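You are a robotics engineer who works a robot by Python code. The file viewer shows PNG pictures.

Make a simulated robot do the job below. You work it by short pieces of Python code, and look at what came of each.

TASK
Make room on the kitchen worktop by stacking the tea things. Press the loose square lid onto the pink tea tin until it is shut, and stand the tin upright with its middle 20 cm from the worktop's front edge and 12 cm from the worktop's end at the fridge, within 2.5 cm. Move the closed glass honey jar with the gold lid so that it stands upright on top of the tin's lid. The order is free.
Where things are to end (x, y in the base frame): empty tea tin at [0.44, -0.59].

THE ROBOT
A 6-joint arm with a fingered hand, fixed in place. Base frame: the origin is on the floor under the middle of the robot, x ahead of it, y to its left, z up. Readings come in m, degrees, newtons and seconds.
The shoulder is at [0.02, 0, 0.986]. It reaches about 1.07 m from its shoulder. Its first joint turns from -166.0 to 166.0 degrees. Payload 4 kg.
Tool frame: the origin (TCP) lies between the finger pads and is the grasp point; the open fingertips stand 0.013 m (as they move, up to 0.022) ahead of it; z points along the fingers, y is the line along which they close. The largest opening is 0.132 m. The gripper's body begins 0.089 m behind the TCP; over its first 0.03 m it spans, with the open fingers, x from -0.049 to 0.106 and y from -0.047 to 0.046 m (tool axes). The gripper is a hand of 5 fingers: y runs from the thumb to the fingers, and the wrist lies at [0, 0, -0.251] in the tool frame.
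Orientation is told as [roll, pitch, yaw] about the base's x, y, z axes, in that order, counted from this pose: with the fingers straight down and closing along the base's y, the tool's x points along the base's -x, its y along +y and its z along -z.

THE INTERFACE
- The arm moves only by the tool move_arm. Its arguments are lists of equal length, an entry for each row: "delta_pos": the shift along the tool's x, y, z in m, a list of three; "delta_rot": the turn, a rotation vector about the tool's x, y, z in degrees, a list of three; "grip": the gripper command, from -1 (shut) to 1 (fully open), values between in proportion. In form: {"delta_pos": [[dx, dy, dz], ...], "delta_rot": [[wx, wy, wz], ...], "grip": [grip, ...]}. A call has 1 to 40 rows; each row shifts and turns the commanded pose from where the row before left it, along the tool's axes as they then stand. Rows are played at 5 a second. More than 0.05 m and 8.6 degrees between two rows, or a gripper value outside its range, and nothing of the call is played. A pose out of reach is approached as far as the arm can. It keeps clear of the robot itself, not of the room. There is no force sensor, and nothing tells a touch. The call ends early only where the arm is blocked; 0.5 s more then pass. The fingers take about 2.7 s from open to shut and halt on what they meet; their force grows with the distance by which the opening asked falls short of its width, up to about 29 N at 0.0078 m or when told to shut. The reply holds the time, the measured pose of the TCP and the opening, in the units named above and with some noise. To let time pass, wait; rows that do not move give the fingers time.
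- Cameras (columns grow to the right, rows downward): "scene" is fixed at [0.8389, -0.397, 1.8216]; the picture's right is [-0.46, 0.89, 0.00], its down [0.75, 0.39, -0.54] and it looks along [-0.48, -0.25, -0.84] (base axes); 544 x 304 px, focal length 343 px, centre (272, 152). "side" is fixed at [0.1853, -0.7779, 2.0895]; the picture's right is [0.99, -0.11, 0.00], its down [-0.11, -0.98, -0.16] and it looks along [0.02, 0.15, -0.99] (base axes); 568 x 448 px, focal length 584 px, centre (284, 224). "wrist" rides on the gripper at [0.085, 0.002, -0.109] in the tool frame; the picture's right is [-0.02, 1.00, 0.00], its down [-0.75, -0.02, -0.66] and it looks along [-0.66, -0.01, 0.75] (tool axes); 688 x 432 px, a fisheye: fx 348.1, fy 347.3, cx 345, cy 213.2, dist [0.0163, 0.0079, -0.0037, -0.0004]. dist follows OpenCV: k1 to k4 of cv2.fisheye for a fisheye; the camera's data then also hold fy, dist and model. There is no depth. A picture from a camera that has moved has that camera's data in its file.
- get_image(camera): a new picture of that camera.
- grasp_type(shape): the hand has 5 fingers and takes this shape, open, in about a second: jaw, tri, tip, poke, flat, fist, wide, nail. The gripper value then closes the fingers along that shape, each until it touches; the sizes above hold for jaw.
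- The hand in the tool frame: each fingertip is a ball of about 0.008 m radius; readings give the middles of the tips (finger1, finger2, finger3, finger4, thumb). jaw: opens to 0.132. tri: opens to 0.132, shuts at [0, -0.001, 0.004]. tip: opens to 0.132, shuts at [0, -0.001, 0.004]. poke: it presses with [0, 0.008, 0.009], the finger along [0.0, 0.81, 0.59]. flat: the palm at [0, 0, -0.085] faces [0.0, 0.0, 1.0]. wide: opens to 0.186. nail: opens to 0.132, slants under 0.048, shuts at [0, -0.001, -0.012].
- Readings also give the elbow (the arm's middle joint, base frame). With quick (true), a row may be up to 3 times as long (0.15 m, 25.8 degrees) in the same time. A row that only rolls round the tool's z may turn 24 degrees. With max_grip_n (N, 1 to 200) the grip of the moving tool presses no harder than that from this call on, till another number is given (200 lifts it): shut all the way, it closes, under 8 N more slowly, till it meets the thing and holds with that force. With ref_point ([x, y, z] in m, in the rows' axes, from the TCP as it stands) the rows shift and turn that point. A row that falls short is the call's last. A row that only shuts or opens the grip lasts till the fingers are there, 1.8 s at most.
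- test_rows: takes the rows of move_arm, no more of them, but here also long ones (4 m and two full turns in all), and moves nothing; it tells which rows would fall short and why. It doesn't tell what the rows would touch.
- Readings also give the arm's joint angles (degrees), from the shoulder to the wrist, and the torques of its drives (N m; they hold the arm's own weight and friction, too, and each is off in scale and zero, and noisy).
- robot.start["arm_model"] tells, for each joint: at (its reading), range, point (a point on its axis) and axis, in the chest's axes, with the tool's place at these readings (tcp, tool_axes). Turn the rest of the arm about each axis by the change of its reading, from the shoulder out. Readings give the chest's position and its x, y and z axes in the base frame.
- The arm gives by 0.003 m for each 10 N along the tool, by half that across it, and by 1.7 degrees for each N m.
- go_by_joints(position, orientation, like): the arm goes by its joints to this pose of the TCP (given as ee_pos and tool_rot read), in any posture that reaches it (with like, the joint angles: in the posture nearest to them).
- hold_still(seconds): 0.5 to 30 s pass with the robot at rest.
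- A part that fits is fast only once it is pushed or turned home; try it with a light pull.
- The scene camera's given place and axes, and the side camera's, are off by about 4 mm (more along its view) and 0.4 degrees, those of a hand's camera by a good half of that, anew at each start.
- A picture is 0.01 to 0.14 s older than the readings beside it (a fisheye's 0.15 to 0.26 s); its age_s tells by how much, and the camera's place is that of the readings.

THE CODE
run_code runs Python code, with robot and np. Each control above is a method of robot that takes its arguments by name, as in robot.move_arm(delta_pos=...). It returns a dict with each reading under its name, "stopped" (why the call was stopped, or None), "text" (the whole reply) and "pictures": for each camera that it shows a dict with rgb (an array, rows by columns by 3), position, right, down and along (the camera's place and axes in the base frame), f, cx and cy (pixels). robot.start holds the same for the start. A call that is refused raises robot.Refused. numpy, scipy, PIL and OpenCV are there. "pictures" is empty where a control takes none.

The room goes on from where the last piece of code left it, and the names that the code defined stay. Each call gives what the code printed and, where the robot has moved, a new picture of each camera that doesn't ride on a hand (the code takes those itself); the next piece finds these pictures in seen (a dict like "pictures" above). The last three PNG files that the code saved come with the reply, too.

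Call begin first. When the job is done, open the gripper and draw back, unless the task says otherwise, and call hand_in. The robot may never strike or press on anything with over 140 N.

Request:
begin()

```text
The code runs in /workdir/runs/start0.
t: 0.0
ee_pos: [0.3136, -0.3399, 1.204]
tool_rot: [0.0, 0.0, 0.0]
finger_gap: 0.1316
shape: jaw
fingertips: [[0.0347, 0.0731, 0.0053], [0.0125, 0.074, 0.0046], [-0.0121, 0.0751, 0.0053], [-0.0346, 0.0743, 0.0051], [-0.0003, -0.0757, 0.0032]]
joint angles: [49.2, 6.3, 0.0, 86.6, -0.5, 87.0, -138.7]
joint torques: [-0.27, -16.64, -0.67, -8.47, -0.12, -0.03, 0.18]
elbow: [0.078, -0.0681, 1.4352]
chest position: [0.0003, 0.0008, 0.9856]
chest axes: [[1.0, 0.0, 0.0], [0.0, 1.0, 0.0], [0.0, 0.0, 1.0]]
at 0 s; pictures: scene, side
```

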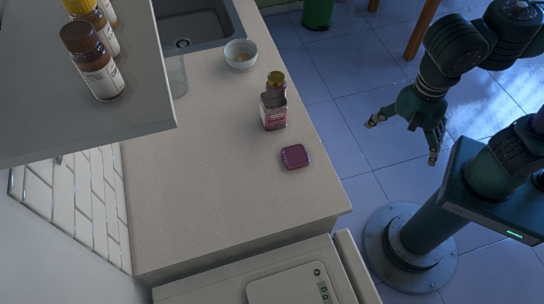

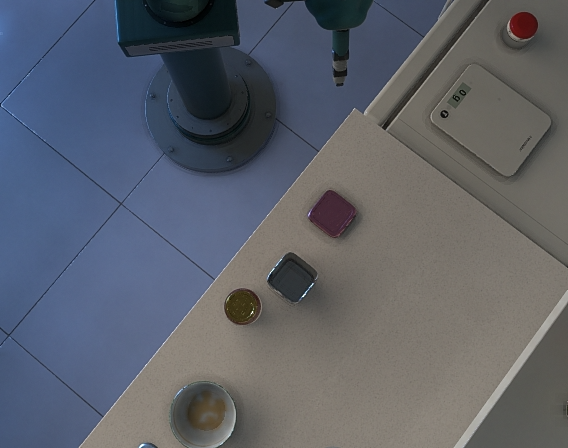

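```python
from PIL import Image
import cv2
print(robot.start.keys())
print(robot.start['arm_model'])
for k,p in robot.start['pictures'].items():
    print(k,{a:b for a,b in p.items() if a!='rgb'})
    Image.fromarray(p['rgb']).resize((p['rgb'].shape[1]*3,p['rgb'].shape[0]*3),Image.LANCZOS).save(k+'.png')
r=robot.get_image(camera='wrist')
print(r['text'])
p=r['pictures']['wrist']
print({a:b for a,b in p.items() if a!='rgb'})
Image.fromarray(p['rgb']).resize((688*2,432*2),Image.LANCZOS).save('wrist.png')
```

```text
dict_keys(['stopped', 'text', 't', 'ee_pos', 'tool_rot', 'finger_gap', 'shape', 'fingertips', 'joint angles', 'joint torques', 'elbow', 'chest position', 'chest axes', 'pictures', 'arm_model'])
{'at': [49.2, 6.35, 0.0, 86.61, -0.52, 87.05, -138.68], 'range': [[-164.0, 164.0], [-84.0, 118.0], [0.0, 0.0], [2.0, 147.0], [-84.0, 84.0], [-115.0, 115.0], [-172.0, 172.0]], 'point': [[0.02, 0.0, -0.1761], [0.02, 0.0, 0.0], [0.0299, -0.0114, 0.1356], [0.0791, -0.0684, 0.4475], [0.2587, -0.2766, 0.4736], [0.3141, -0.3396, 0.4693], [0.3141, -0.3396, 0.3993]], 'axis': [[0.0, 0.0, -1.0], [0.757, 0.6534, 0.0], [0.0, 0.0, 0.0], [0.757, 0.6534, 0.0], [-0.0338, 0.0391, -0.9987], [0.7511, 0.6602, 0.0005], [0.0002, 0.0004, -1.0]], 'slides': [False, False, False, False, False, False, False], 'tcp': [0.3142, -0.3395, 0.2179], 'tool_axes': [[-1.0, 0.0001, -0.0002], [0.0001, 1.0, 0.0004], [0.0002, 0.0004, -1.0]]}
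scene {'position': array([ 0.8389, -0.397 ,  1.8216]), 'right': array([-0.4579,  0.889 ,  0.    ]), 'down': array([ 0.7486,  0.3856, -0.5394]), 'along': array([-0.4795, -0.247 , -0.8421]), 'f': 342.9, 'cx': 272.0, 'cy': 152.0, 'age_s': 0.087}
wrist {'position': array([ 0.2297, -0.3377,  1.3132]), 'right': array([0.0213, 0.9998, 0.0017]), 'down': array([ 0.7531, -0.0172,  0.6577]), 'along': array([ 0.6577, -0.0127, -0.7532]), 'f': 348.1, 'cx': 345.0, 'cy': 213.2, 'fy': 347.3, 'dist': array([ 0.0163,  0.0079, -0.0037, -0.0004]), 'model': 'fisheye', 'age_s': 0.196}
side {'position': array([ 0.1853, -0.7779,  2.0895]), 'right': array([ 0.9934, -0.1145,  0.    ]), 'down': array([-0.1131, -0.9814, -0.1552]), 'along': array([ 0.0178,  0.1542, -0.9879]), 'f': 584.2, 'cx': 284.0, 'cy': 224.0, 'age_s': 0.074}
taken
{'position': array([ 0.2297, -0.3377,  1.3132]), 'right': array([0.0213, 0.9998, 0.0017]), 'down': array([ 0.7531, -0.0172,  0.6577]), 'along': array([ 0.6577, -0.0127, -0.7532]), 'f': 348.1, 'cx': 345.0, 'cy': 213.2, 'fy': 347.3, 'dist': array([ 0.0163,  0.0079, -0.0037, -0.0004]), 'model': 'fisheye', 'age_s': 0.196}
at 0 s; pictures: scene.png, side.png, wrist.png
```

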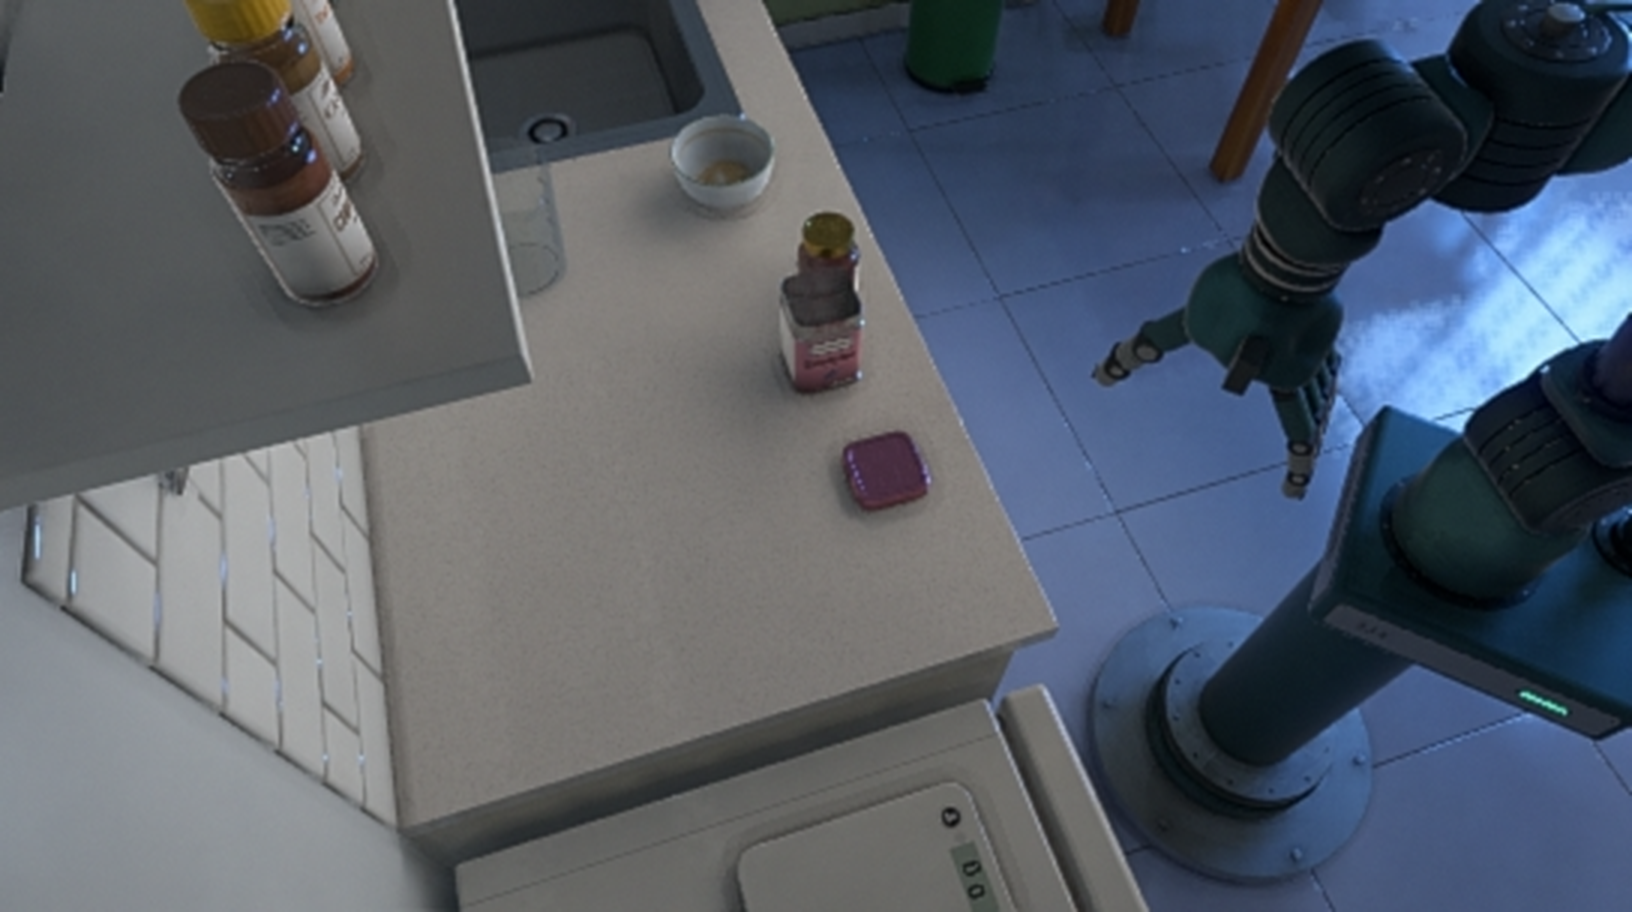

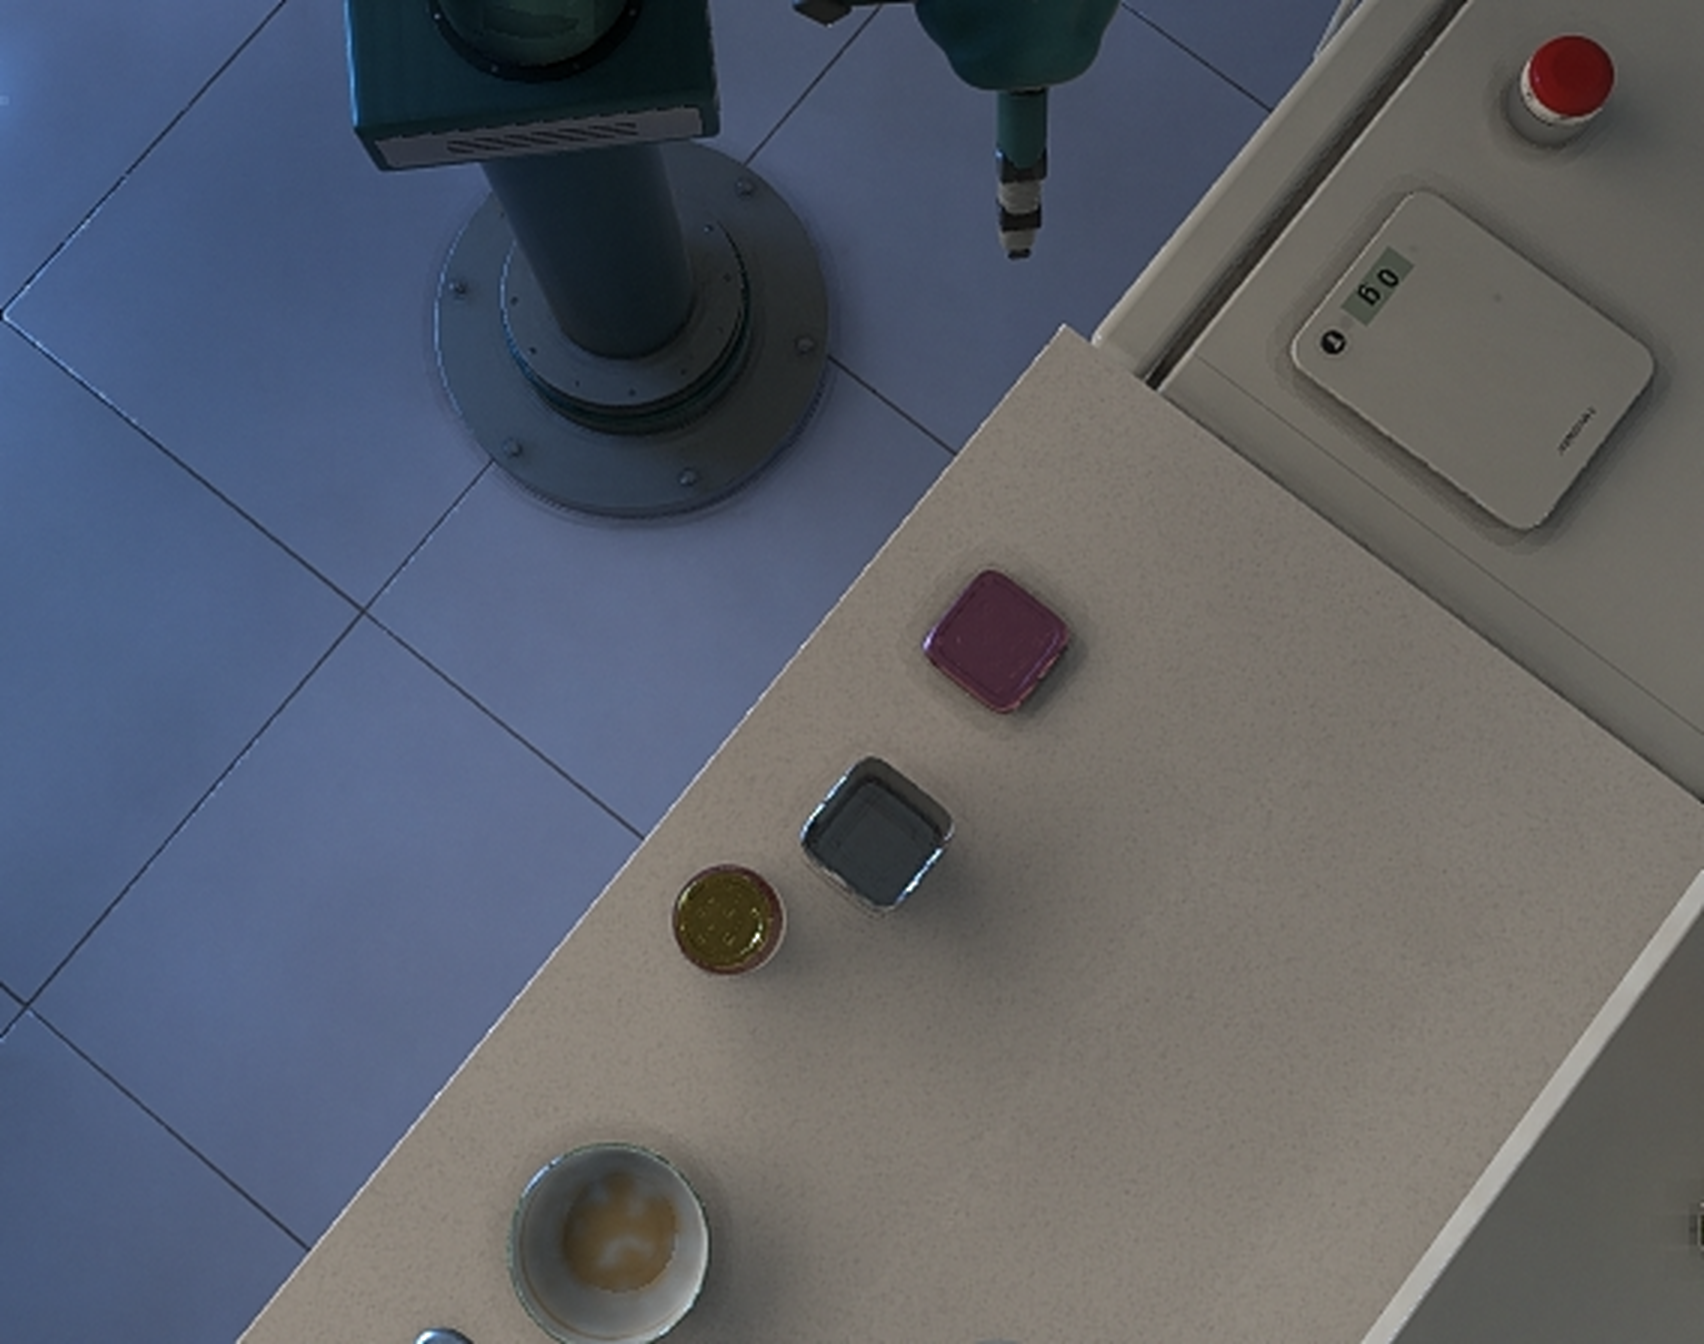

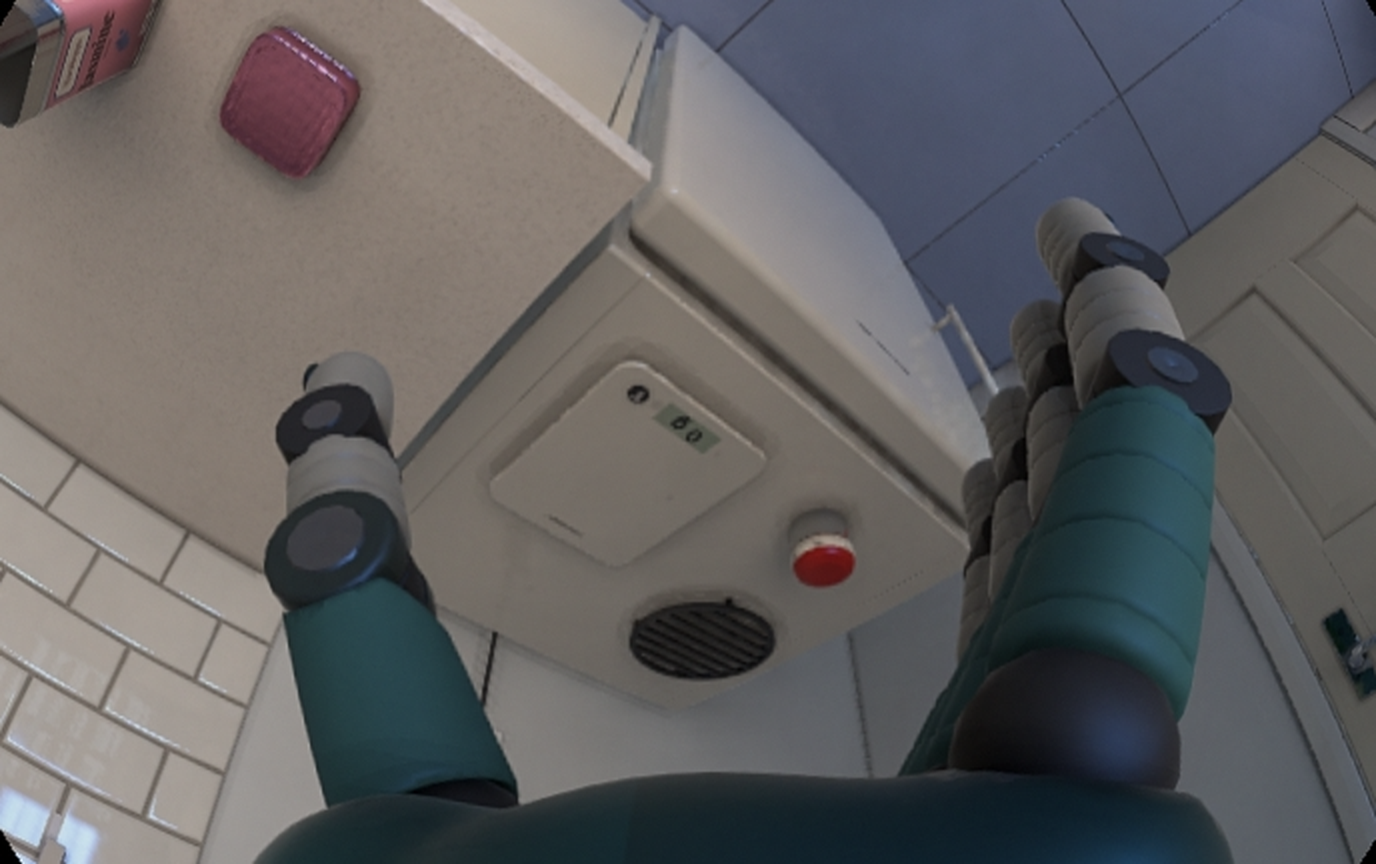

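```python
from scipy.spatial.transform import Rotation as Rot
from scipy.optimize import least_squares
np.set_printoptions(precision=4,suppress=True)
def axes(p):
    return np.array([p['right'],p['down'],p['along']],float)
def ray(p,u,v):
    if p.get('model')=='fisheye':
        x=(u-p['cx'])/p['f']; y=(v-p['cy'])/p['fy']
        td=np.hypot(x,y); k=p['dist']; t=td
        for _ in range(20):
            t=td/(1+k[0]*t**2+k[1]*t**4+k[2]*t**6+k[3]*t**8)
        d=np.array([np.sin(t)*x/max(td,1e-9),np.sin(t)*y/max(td,1e-9),np.cos(t)])
    else:
        d=np.array([(u-p['cx'])/p['f'],(v-p['cy'])/p['f'],1.0])
    d=axes(p).T@d
    return np.array(p['position'],float),d/np.linalg.norm(d)
def proj(p,X):
    X=np.atleast_2d(X)
    c=(X-p['position'])@axes(p).T
    if p.get('model')=='fisheye':
        r=np.hypot(c[:,0],c[:,1]); t=np.arctan2(r,c[:,2]); k=p['dist']
        td=t*(1+k[0]*t**2+k[1]*t**4+k[2]*t**6+k[3]*t**8)
        return np.stack([p['cx']+p['f']*td*c[:,0]/np.maximum(r,1e-9),p['cy']+p['fy']*td*c[:,1]/np.maximum(r,1e-9)],1)
    return np.stack([p['cx']+p['f']*c[:,0]/c[:,2],p['cy']+p['f']*c[:,1]/c[:,2]],1)
def onz(p,u,v,z):
    o,d=ray(p,u,v); return o+d*(z-o[2])/d[2]
def tri(obs):
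    A=np.zeros((3,3));b=np.zeros(3);rs=[]
    for p,u,v in obs:
        o,d=ray(p,u,v);M=np.eye(3)-np.outer(d,d);A+=M;b+=M@o;rs.append((o,M))
    X=np.linalg.solve(A,b)
    return X,[round(float(np.linalg.norm(M@(X-o))),4) for o,M in rs]
S0=robot.start['pictures']; sc,sd,w0=S0['scene'],S0['side'],p
print('corner',tri([(sd,1063/3,325/3),(sc,1057/3,626/3),(w0,651/2,166/2)]))
print('lid',tri([(sd,997/3,640/3),(sc,886/3,467/3),(w0,287/2,103/2)]))
print('jar top',tri([(sd,724/3,918/3),(sc,828/3,230/3)]))
print('tin top',tri([(sd,877/3,833/3),(sc,822/3,299/3)]))
print('bowl top',tri([(sd,609/3,1246/3),(sc,723/3,155/3)]))
def crop(p,box,s,name):
    im=Image.fromarray(p['rgb']).crop(box); im=im.resize((im.size[0]*s,im.size[1]*s),Image.BICUBIC); im.save(name); return im
crop(sc,(240,55,330,185),8,'a.png');crop(sd,(210,175,370,335),7,'b.png')
```

```text
corner (array([ 0.3805, -0.3664,  0.901 ]), [0.0049, 0.0059, 0.0043])
lid (array([ 0.3056, -0.5868,  0.9207]), [0.002, 0.0039, 0.0024])
jar top (array([ 0.1114, -0.7539,  1.0125]), [0.0028, 0.0028])
tin top (array([ 0.2091, -0.7127,  1.0204]), [0.0016, 0.0016])
bowl top (array([ 0.0172, -0.9439,  0.9675]), [0.0029, 0.0029])
at 0 s; pictures: a.png, b.png
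```

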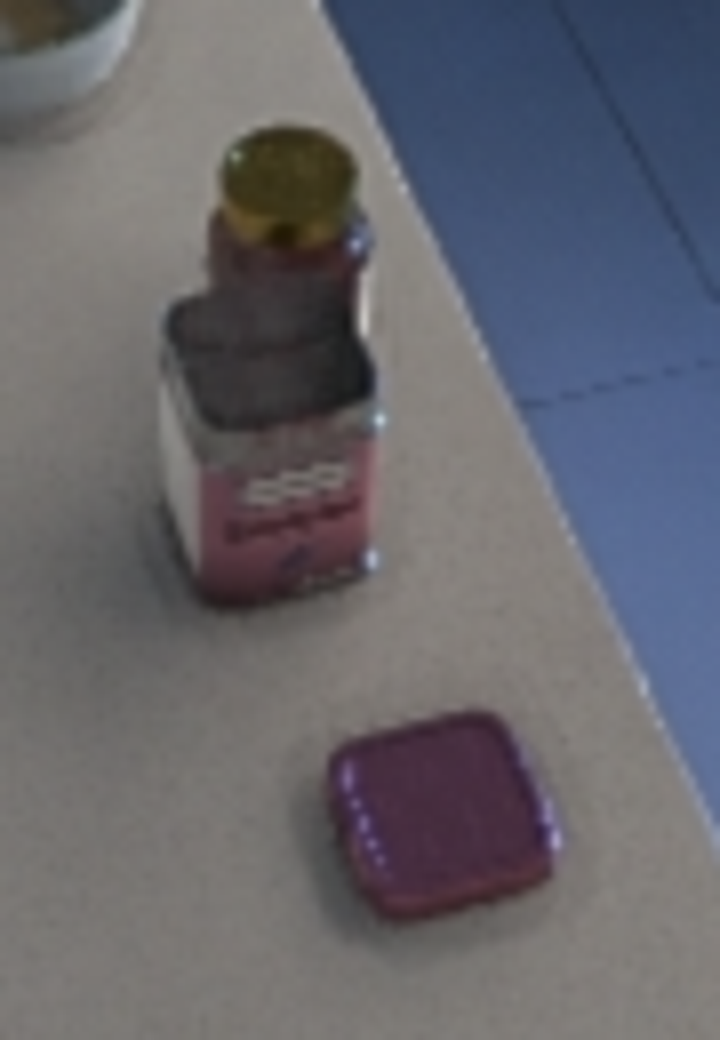

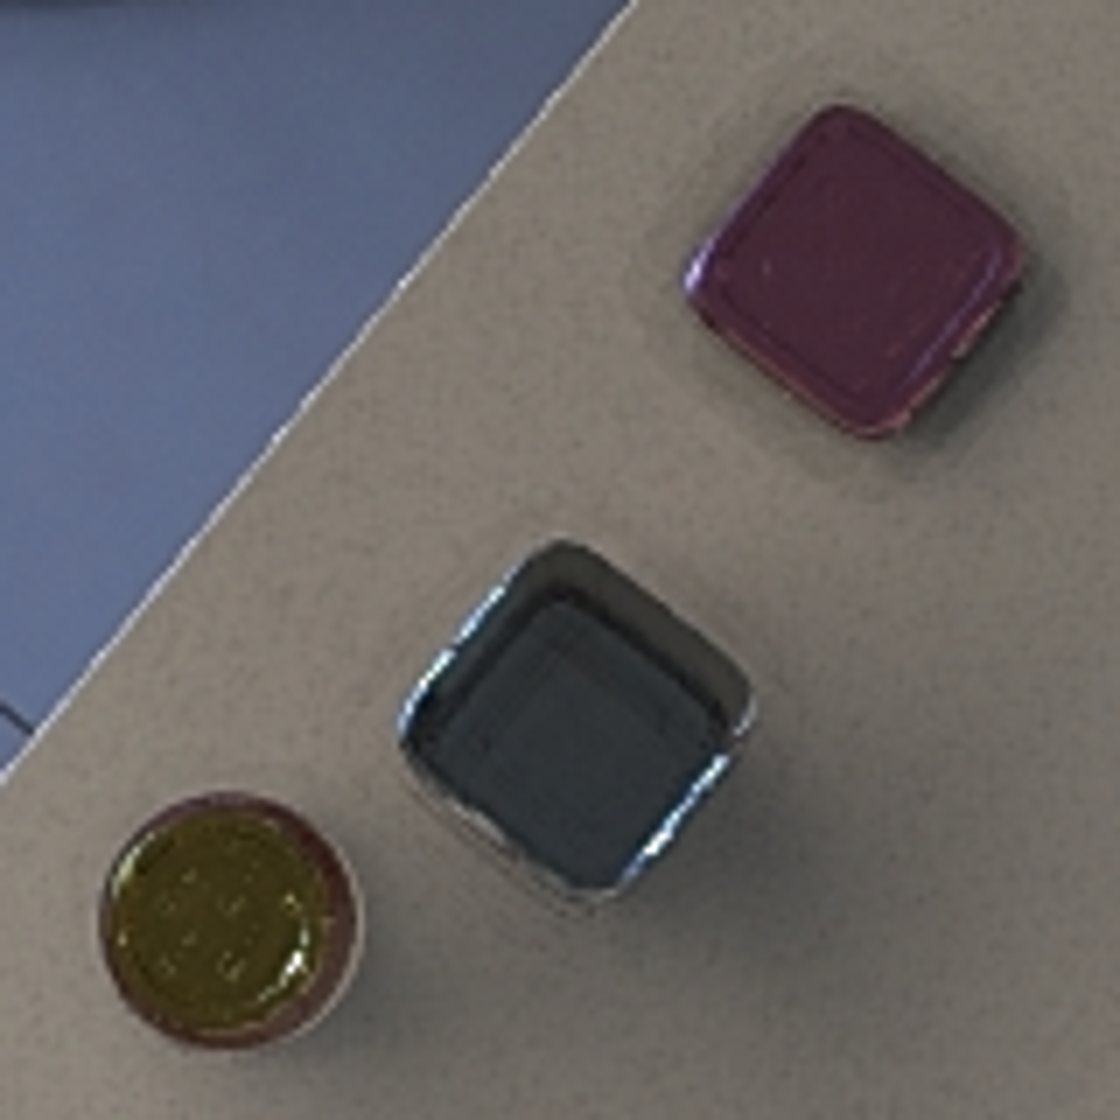

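```python
Z=0.90
c=onz(sd,1063/3,325/3,Z); f1=onz(sd,238/3,1342/3,Z); e1=onz(sd,1703/3,803/3,Z)
ef=(f1-c)/np.linalg.norm(f1-c); ee=(e1-c)/np.linalg.norm(e1-c)
print(c,ef,ee,np.degrees(np.arctan2(ef[1],ef[0])),np.degrees(np.arctan2(ee[1],ee[0])),c+0.12*ef+0.2*ee)
c2=onz(sc,1057/3,626/3,Z); f2=onz(sc,762/3,0,Z); e2=onz(sc,400/3,828/3,Z)
ef2=(f2-c2)/np.linalg.norm(f2-c2); ee2=(e2-c2)/np.linalg.norm(e2-c2)
print(c2,ef2,ee2,np.linalg.norm(e2-c2),c2+0.12*ef2+0.2*ee2)
for z in [1.3,1.35,1.4,1.45,1.5]:
    a=onz(sd,1704/3,868/3,z); b=onz(sc,520/3,345/3,z);b2=onz(sc,455/3,0,z)
    print(z,(a-c)@ee,(b-c)@ee,(b2-c)@ee,(b-c)@ef)

R0=np.diag([-1.,1,-1])
def Rof(rpy): return Rot.from_euler('xyz',rpy,degrees=True).as_matrix()@R0
def rpyof(R): return Rot.from_matrix(R@R0).as_euler('xyz',degrees=True)
cmd={'p':np.array([0.314,-0.3397,1.2037]),'R':Rof([0,0,0]),'g':1.0}
def rows_to(p,R,g=None,step=0.03,rstep=7,n=None,p0=None,Rs=None):
    p0=cmd['p'] if p0 is None else p0; Rs=cmd['R'] if Rs is None else Rs
    g=cmd['g'] if g is None else g
    rv=Rot.from_matrix(Rs.T@R).as_rotvec()
    if n is None: n=int(max(1,np.ceil(np.linalg.norm(p-p0)/step-1e-6),np.ceil(np.degrees(np.linalg.norm(rv))/rstep-1e-6)))
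    dp=[];dr=[];Rc=Rs.copy()
    for i in range(n):
        dp.append((Rc.T@((p-p0)/n)).tolist());dr.append(np.degrees(rv/n).tolist());Rc=Rc@Rot.from_rotvec(rv/n).as_matrix()
    return dict(delta_pos=dp,delta_rot=dr,grip=[float(g)]*n)
def show(r):
    print('t',r['t'],'pos',r['ee_pos'],'rot',r['tool_rot'],'gap',r['finger_gap'],'stopped',r['stopped'],'q',r['joint angles'],'tau',r['joint torques'],'err',np.round((np.array(r['ee_pos'])-cmd['p'])*1000,1))
def go(p=None,rpy=None,g=None,step=0.03,rstep=7,n=None,quiet=False,**kw):
    global last
    p=cmd['p'].copy() if p is None else np.array(p,float)
    R=cmd['R'] if rpy is None else (Rof(rpy) if np.ndim(rpy)==1 else rpy)
    rows=rows_to(p,R,g,step,rstep,n); N=len(rows['grip'])
    for i in range(0,N,40):
        r=robot.move_arm(**{k:v[i:i+40] for k,v in rows.items()},**kw)
        last=r
        if r['stopped']:
            print('STOPPED',r['text']); cmd.update(p=np.array(r['ee_pos']),R=Rof(r['tool_rot']),g=rows['grip'][0]); raise RuntimeError('stopped')
    cmd.update(p=p,R=R,g=rows['grip'][0])
    if not quiet: show(r)
    return r
def test(p,rpy):
    print(robot.test_rows(**rows_to(np.array(p,float),Rof(rpy),n=4))['text'])
test([0.27,-0.62,1.15],[0,0,-135])
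```

```text
[ 0.3839 -0.3619  0.9   ] [-0.7079 -0.7063  0.    ] [ 0.7077 -0.7065  0.    ] -135.06296744993853 -44.949756674968626 [ 0.4405 -0.588   0.9   ]
[ 0.3806 -0.3723  0.9   ] [-0.712  -0.7022  0.    ] [ 0.7051 -0.7091  0.    ] 0.6201668245229353 [ 0.4362 -0.5983  0.9   ]
1.3 0.43085028751801013 0.400934335432463 0.3945454798336362 0.16037365371228363
1.35 0.413275180832787 0.39574591758176897 0.38996949062546793 0.11649834900582343
1.4 0.3957000741475641 0.3905574997310749 0.38539350141729956 0.07262304429936337
1.45 0.378124967462341 0.385369081880381 0.380817512209131 0.028747739592903054
1.5 0.3605498607771179 0.380180664029687 0.37624152300096264 -0.015127565113557118
every row is in reach
fingertips at the last pose, as now bent (base frame): [[0.347, -0.647, 1.145], [0.331, -0.664, 1.145], [0.314, -0.681, 1.145], [0.298, -0.697, 1.145], [0.216, -0.566, 1.147]]
at 0 s; pictures: scene, side
```

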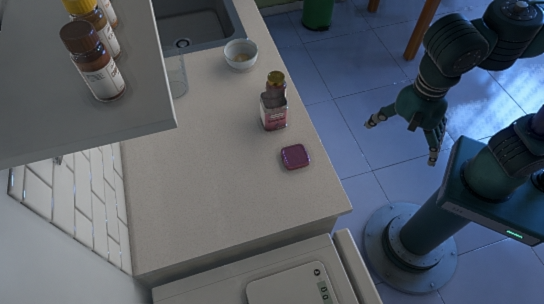

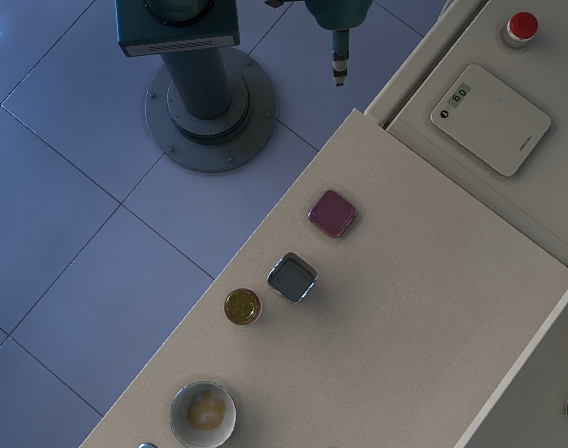

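```python
W={}
def wr(name,save=True,s=2):
    robot.hold_still(seconds=0.5)
    r=robot.get_image(camera='wrist'); p=r['pictures']['wrist']; p['cmd']=dict(cmd); W[name]=p
    if save: Image.fromarray(p['rgb']).resize((688*s,432*s),Image.BICUBIC).save(name+'.png')
    return p
go([0.33,-0.56,1.20],[0,0,-135])
go([0.33,-0.56,1.08])
wr('w1')
go([0.26,-0.66,1.10])
wr('w2')
print(last.keys())
```

```text
t 4.5 pos [0.3309, -0.5588, 1.1993] rot [0.1, 0.2, -135.3] gap 0.1316 stopped None q [60.9, 36.4, 0.0, 39.9, 0.9, 103.6, -16.6] tau [0.06, -29.2, -0.72, -7.57, -0.17, -0.22, 0.19] err [ 0.9  1.2 -0.7]
t 5.8 pos [0.3326, -0.5606, 1.0802] rot [0.0, 0.2, -135.2] gap 0.1316 stopped None q [61.2, 33.1, 0.0, 65.5, -1.2, 81.5, -14.9] tau [-0.46, -29.53, -0.68, -8.25, -0.2, -0.21, 0.21] err [ 2.6 -0.6  0.2]
t 7.6 pos [0.2618, -0.6616, 1.0997] rot [0.0, 0.3, -135.0] gap 0.1316 stopped None q [69.8, 45.4, 0.0, 39.0, 1.6, 95.7, -26.4] tau [0.15, -33.85, -0.72, -8.15, 0.2, -0.2, 0.01] err [ 1.8 -1.6 -0.3]
dict_keys(['stopped', 'text', 't', 'ee_pos', 'tool_rot', 'finger_gap', 'shape', 'fingertips', 'joint angles', 'joint torques', 'elbow', "joints allow a turn about the tool's z of", 'chest position', 'chest axes', 'pictures'])
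at 8 s; pictures: scene, side, w1.png, w2.png
```

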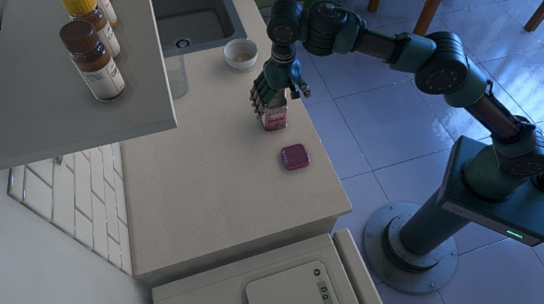

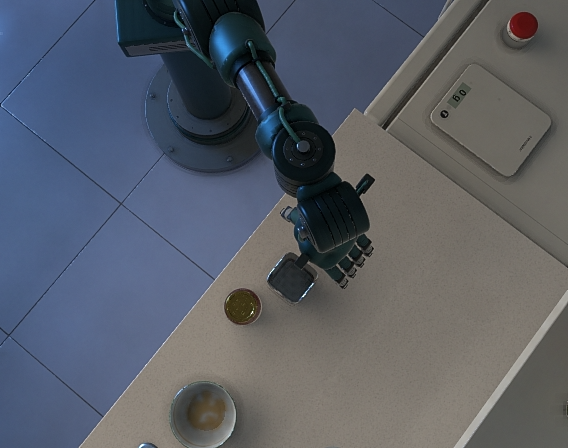

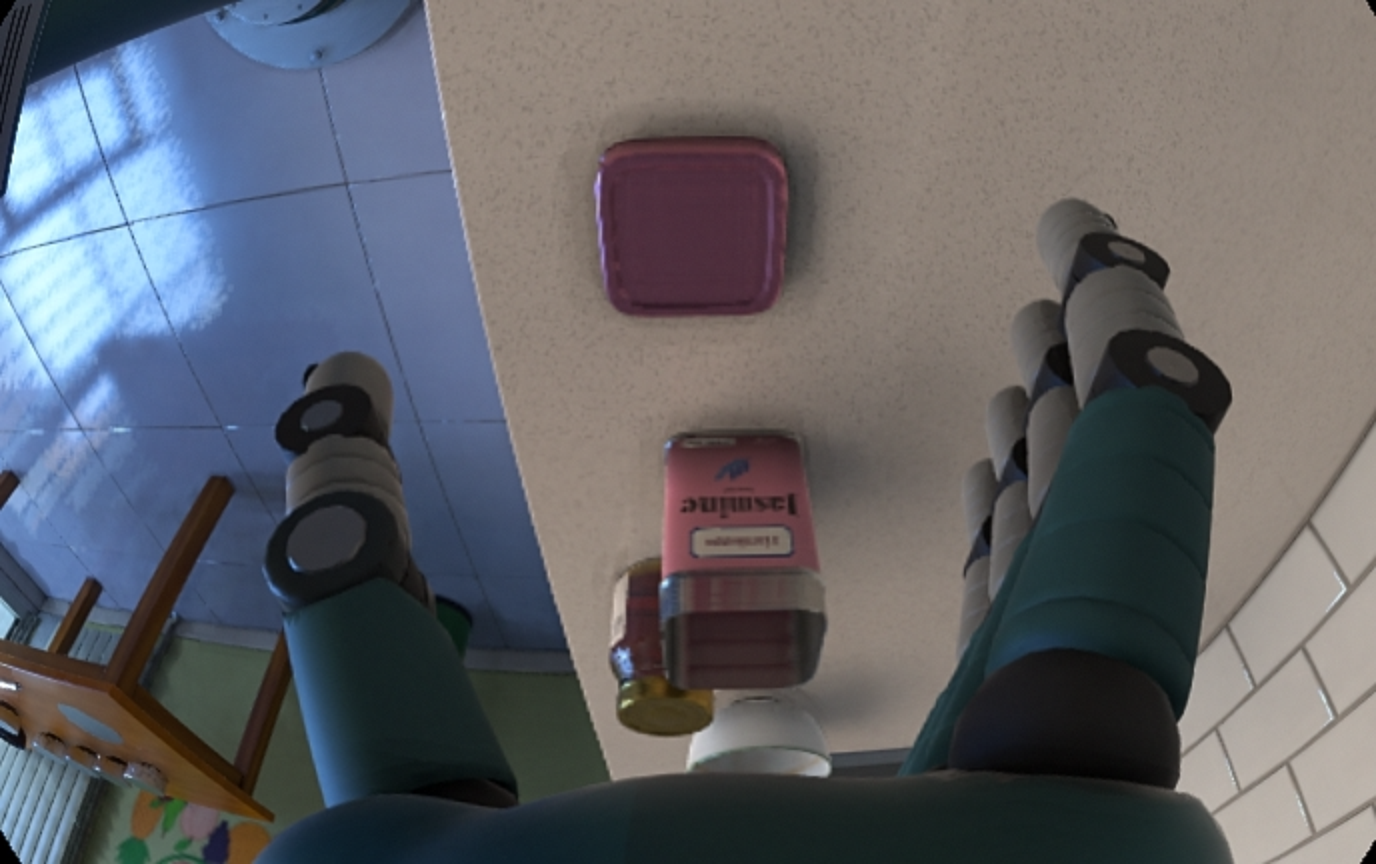

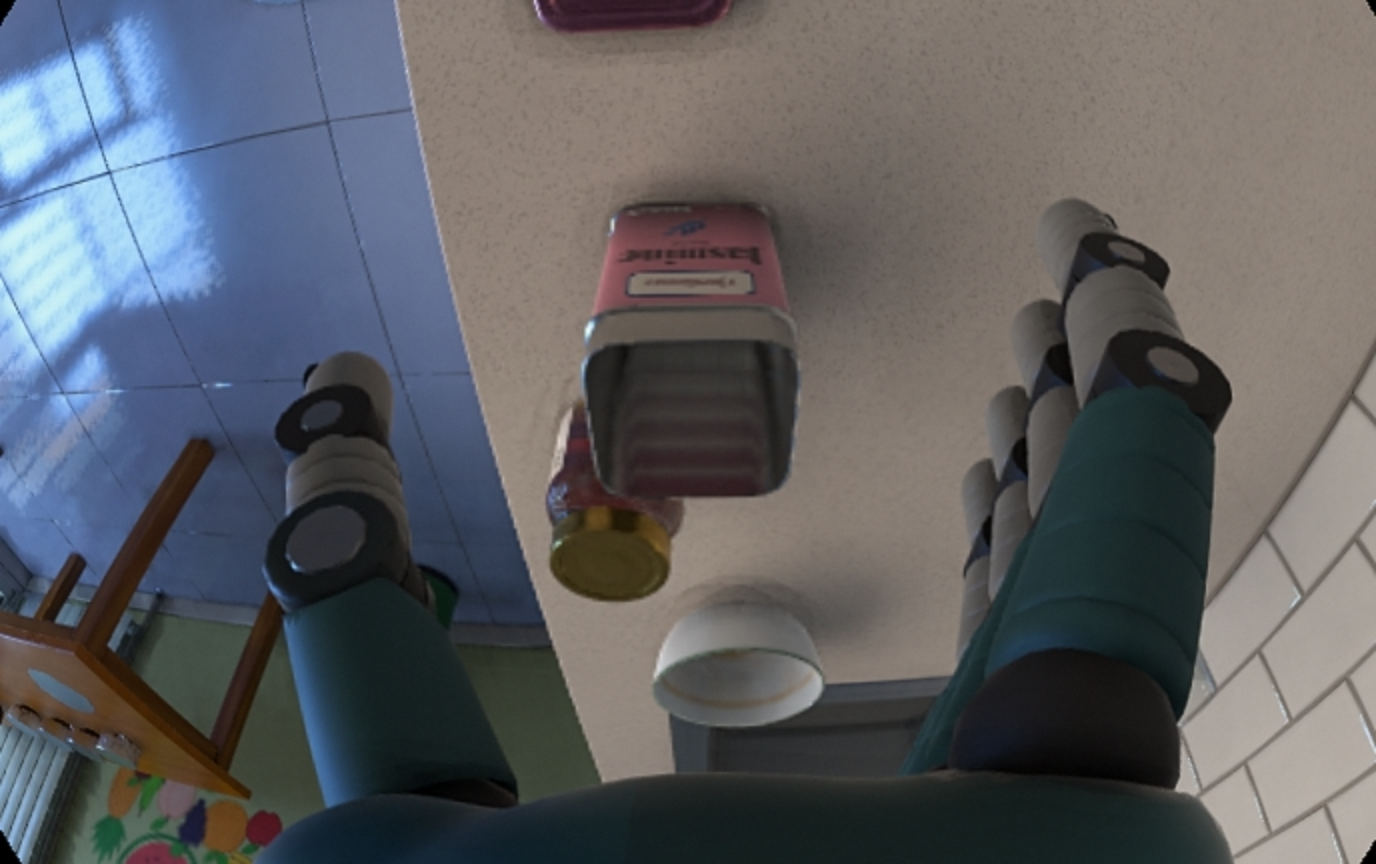

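```python
def wr(name,save=True,s=2):
    rs=[robot.hold_still(seconds=0.5) for _ in range(2)]
    r=robot.get_image(camera='wrist'); p=r['pictures']['wrist']; p['cmd']=dict(cmd); W[name]=p
    p['ee']=np.mean([x['ee_pos'] for x in rs],0); p['rot']=rs[-1]['tool_rot']; p['reads']=rs; p['r']={k:v for k,v in r.items() if k!='pictures'}
    if save: Image.fromarray(p['rgb']).resize((688*s,432*s),Image.BICUBIC).save(name+'.png')
    print(name,[x['ee_pos'] for x in rs],[x['tool_rot'] for x in rs],p['position'])
    return p
go([0.215,-0.705,1.08],[0,0,-135]); wr('w3')
go([0.25,-0.645,1.08],[0,0,-45]); wr('w4')
go([0.25,-0.645,1.08],[0,0,-135],quiet=True);go([0.26,-0.655,1.08],[0,0,-225]); wr('w5')
print(W['w5']['r'])
```

```text
t 9.2 pos [0.214, -0.706, 1.0773] rot [0.0, 0.2, -135.0] gap 0.1316 stopped None q [74.5, 53.3, 0.0, 26.2, 0.6, 100.5, -30.1] tau [0.17, -36.32, -0.69, -8.05, -0.1, -0.23, 0.18] err [-1.  -1.  -2.7]
w3 [[0.214, -0.7059, 1.0774], [0.2141, -0.7059, 1.0774]] [[0.0, 0.2, -135.0], [0.0, 0.2, -135.0]] [ 0.2768 -0.6478  1.1884]
t 13.2 pos [0.2504, -0.6457, 1.0806] rot [-0.1, 0.1, -44.9] gap 0.1316 stopped None q [74.2, 43.1, 0.0, 46.8, -33.1, 90.2, -86.2] tau [-0.24, -32.92, -0.63, -8.17, -0.13, -0.13, 0.18] err [ 0.4 -0.7  0.6]
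w4 [[0.2505, -0.6453, 1.0804], [0.2504, -0.6452, 1.0804]] [[0.0, 0.2, -45.0], [0.0, 0.2, -45.0]] [ 0.1919 -0.5847  1.1881]
t 20.2 pos [0.2591, -0.655, 1.0796] rot [-0.1, 0.1, 134.8] gap 0.1316 stopped None q [68.6, 43.5, 0.0, 46.1, 10.9, 90.6, 55.6] tau [-0.39, -33.0, -0.64, -8.33, -0.15, -0.19, 0.19] err [-0.9  0.  -0.4]
w5 [[0.2593, -0.6549, 1.0791], [0.2593, -0.6548, 1.0791]] [[-0.1, 0.1, 135.0], [-0.1, 0.1, 135.0]] [ 0.3187 -0.7173  1.189 ]
{'stopped': None, 'text': 'taken', 'taken': ''}
at 21 s; pictures: scene, side, w3.png, w4.png, w5.png
```

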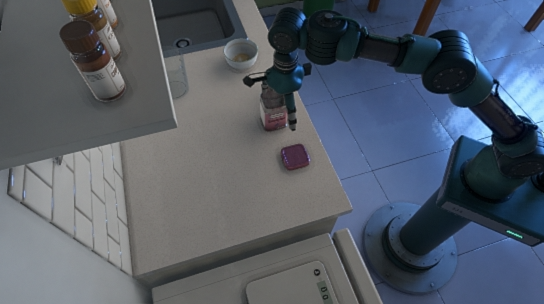

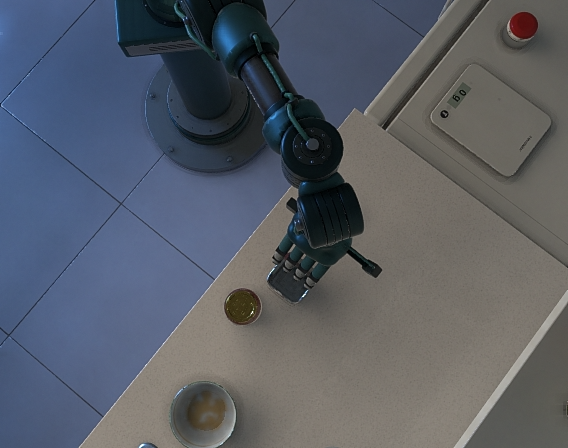

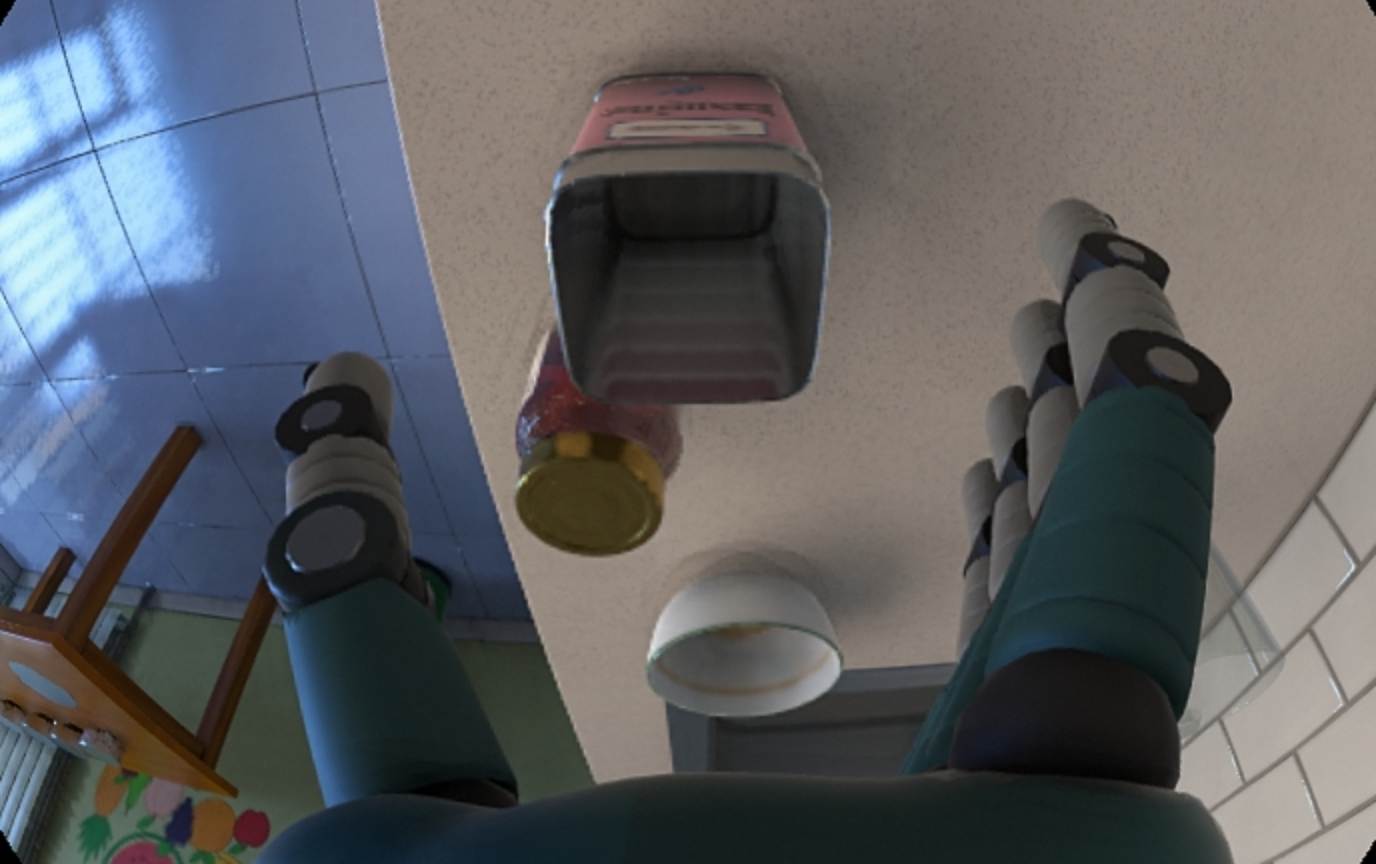

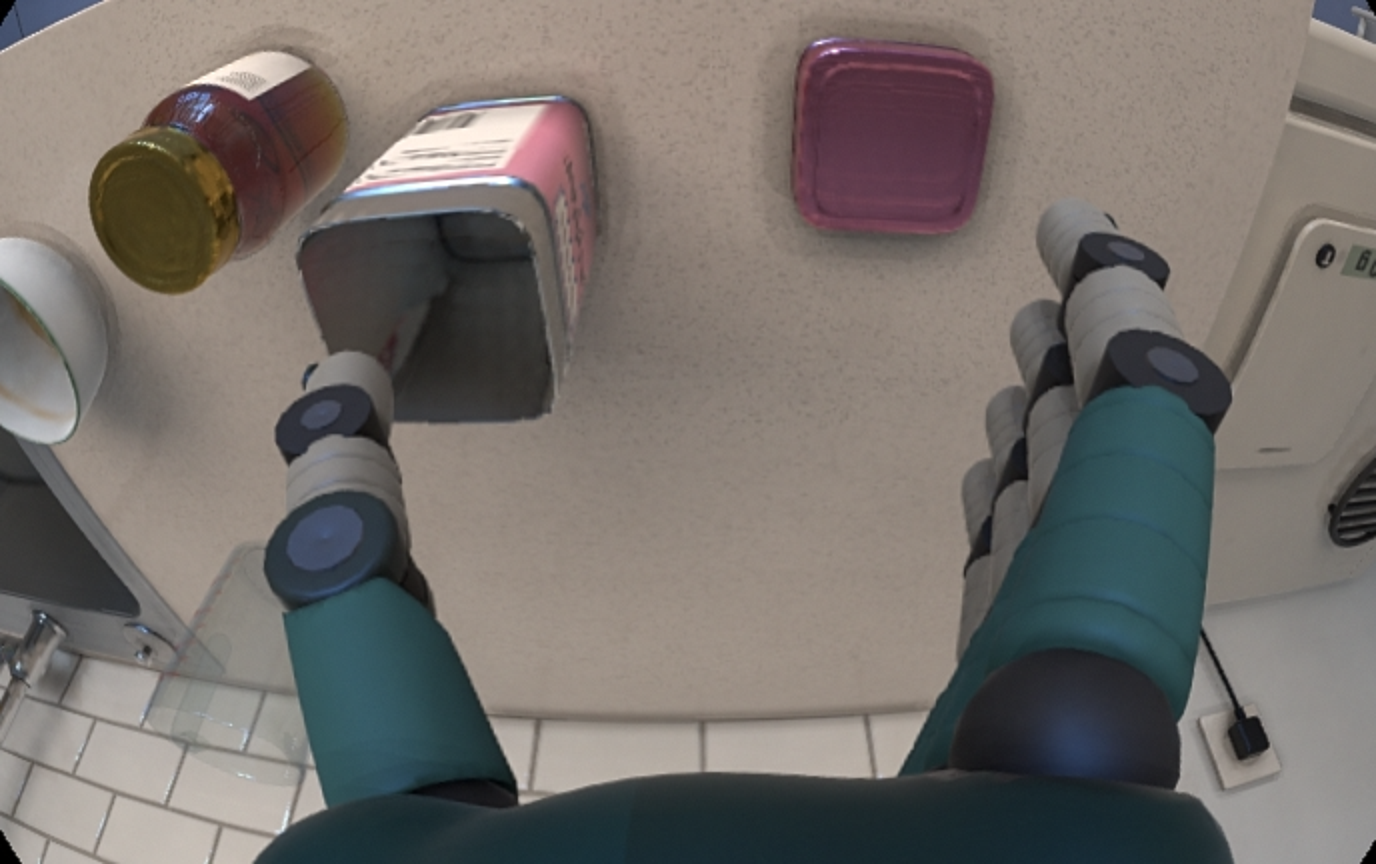

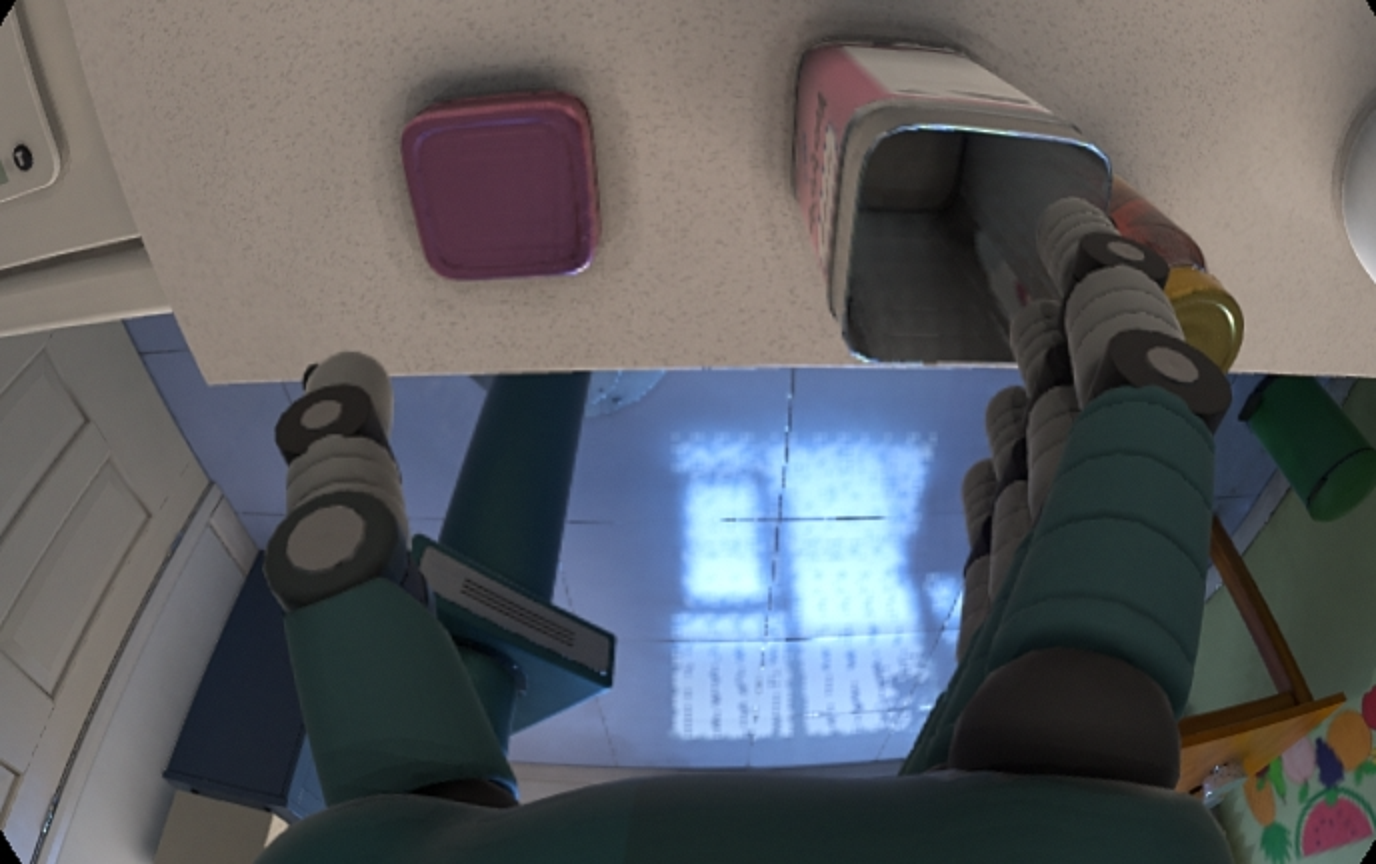

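```python
U=np.array([1,1,0])/np.sqrt(2); V=np.array([1,-1,0])/np.sqrt(2)
def rect(p,c,half=0.06,res=0.0003,U=U,V=V,off=0.5):
    n=int(round(2*half/res)); g=(np.arange(n)+0.5)*res-half
    vv,uu=np.meshgrid(g,-g)   # right = V, up = U
    X=np.array(c)[None,:]+uu.reshape(-1,1)*U+vv.reshape(-1,1)*V
    q=proj(p,X).astype(np.float32)-off
    return cv2.remap(p['rgb'],q[:,0].reshape(n,n),q[:,1].reshape(n,n),cv2.INTER_CUBIC)
def grid(im,half,res,stepm=0.01):
    im=im.copy(); n=im.shape[0]
    for k in np.arange(-int(half/stepm),int(half/stepm)+1):
        x=int(round(n/2+k*stepm/res))
        for j in np.arange(-int(half/stepm),int(half/stepm)+1):
            y=int(round(n/2+j*stepm/res))
            cv2.circle(im,(x,y),2 if (k==0 or j==0) else 1,(0,255,0),-1)
    return im
ims=[grid(rect(p,[0.209,-0.712,1.018],0.06,0.00025),0.06,0.00025) for p in [W['w1'],W['w2'],W['w3'],W['w4'],W['w5'],sd]]
Image.fromarray(np.vstack([np.hstack(ims[:3]),np.hstack(ims[3:])])).save('a.png')
ims=[grid(rect(p,[0.3056,-0.5868,0.918],0.06,0.00025),0.06,0.00025) for p in [W['w1'],w0,sc,W['w4'],W['w5'],sd]]
Image.fromarray(np.vstack([np.hstack(ims[:3]),np.hstack(ims[3:])])).save('b.png')
```

```text
at 21 s; pictures: a.png, b.png
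```

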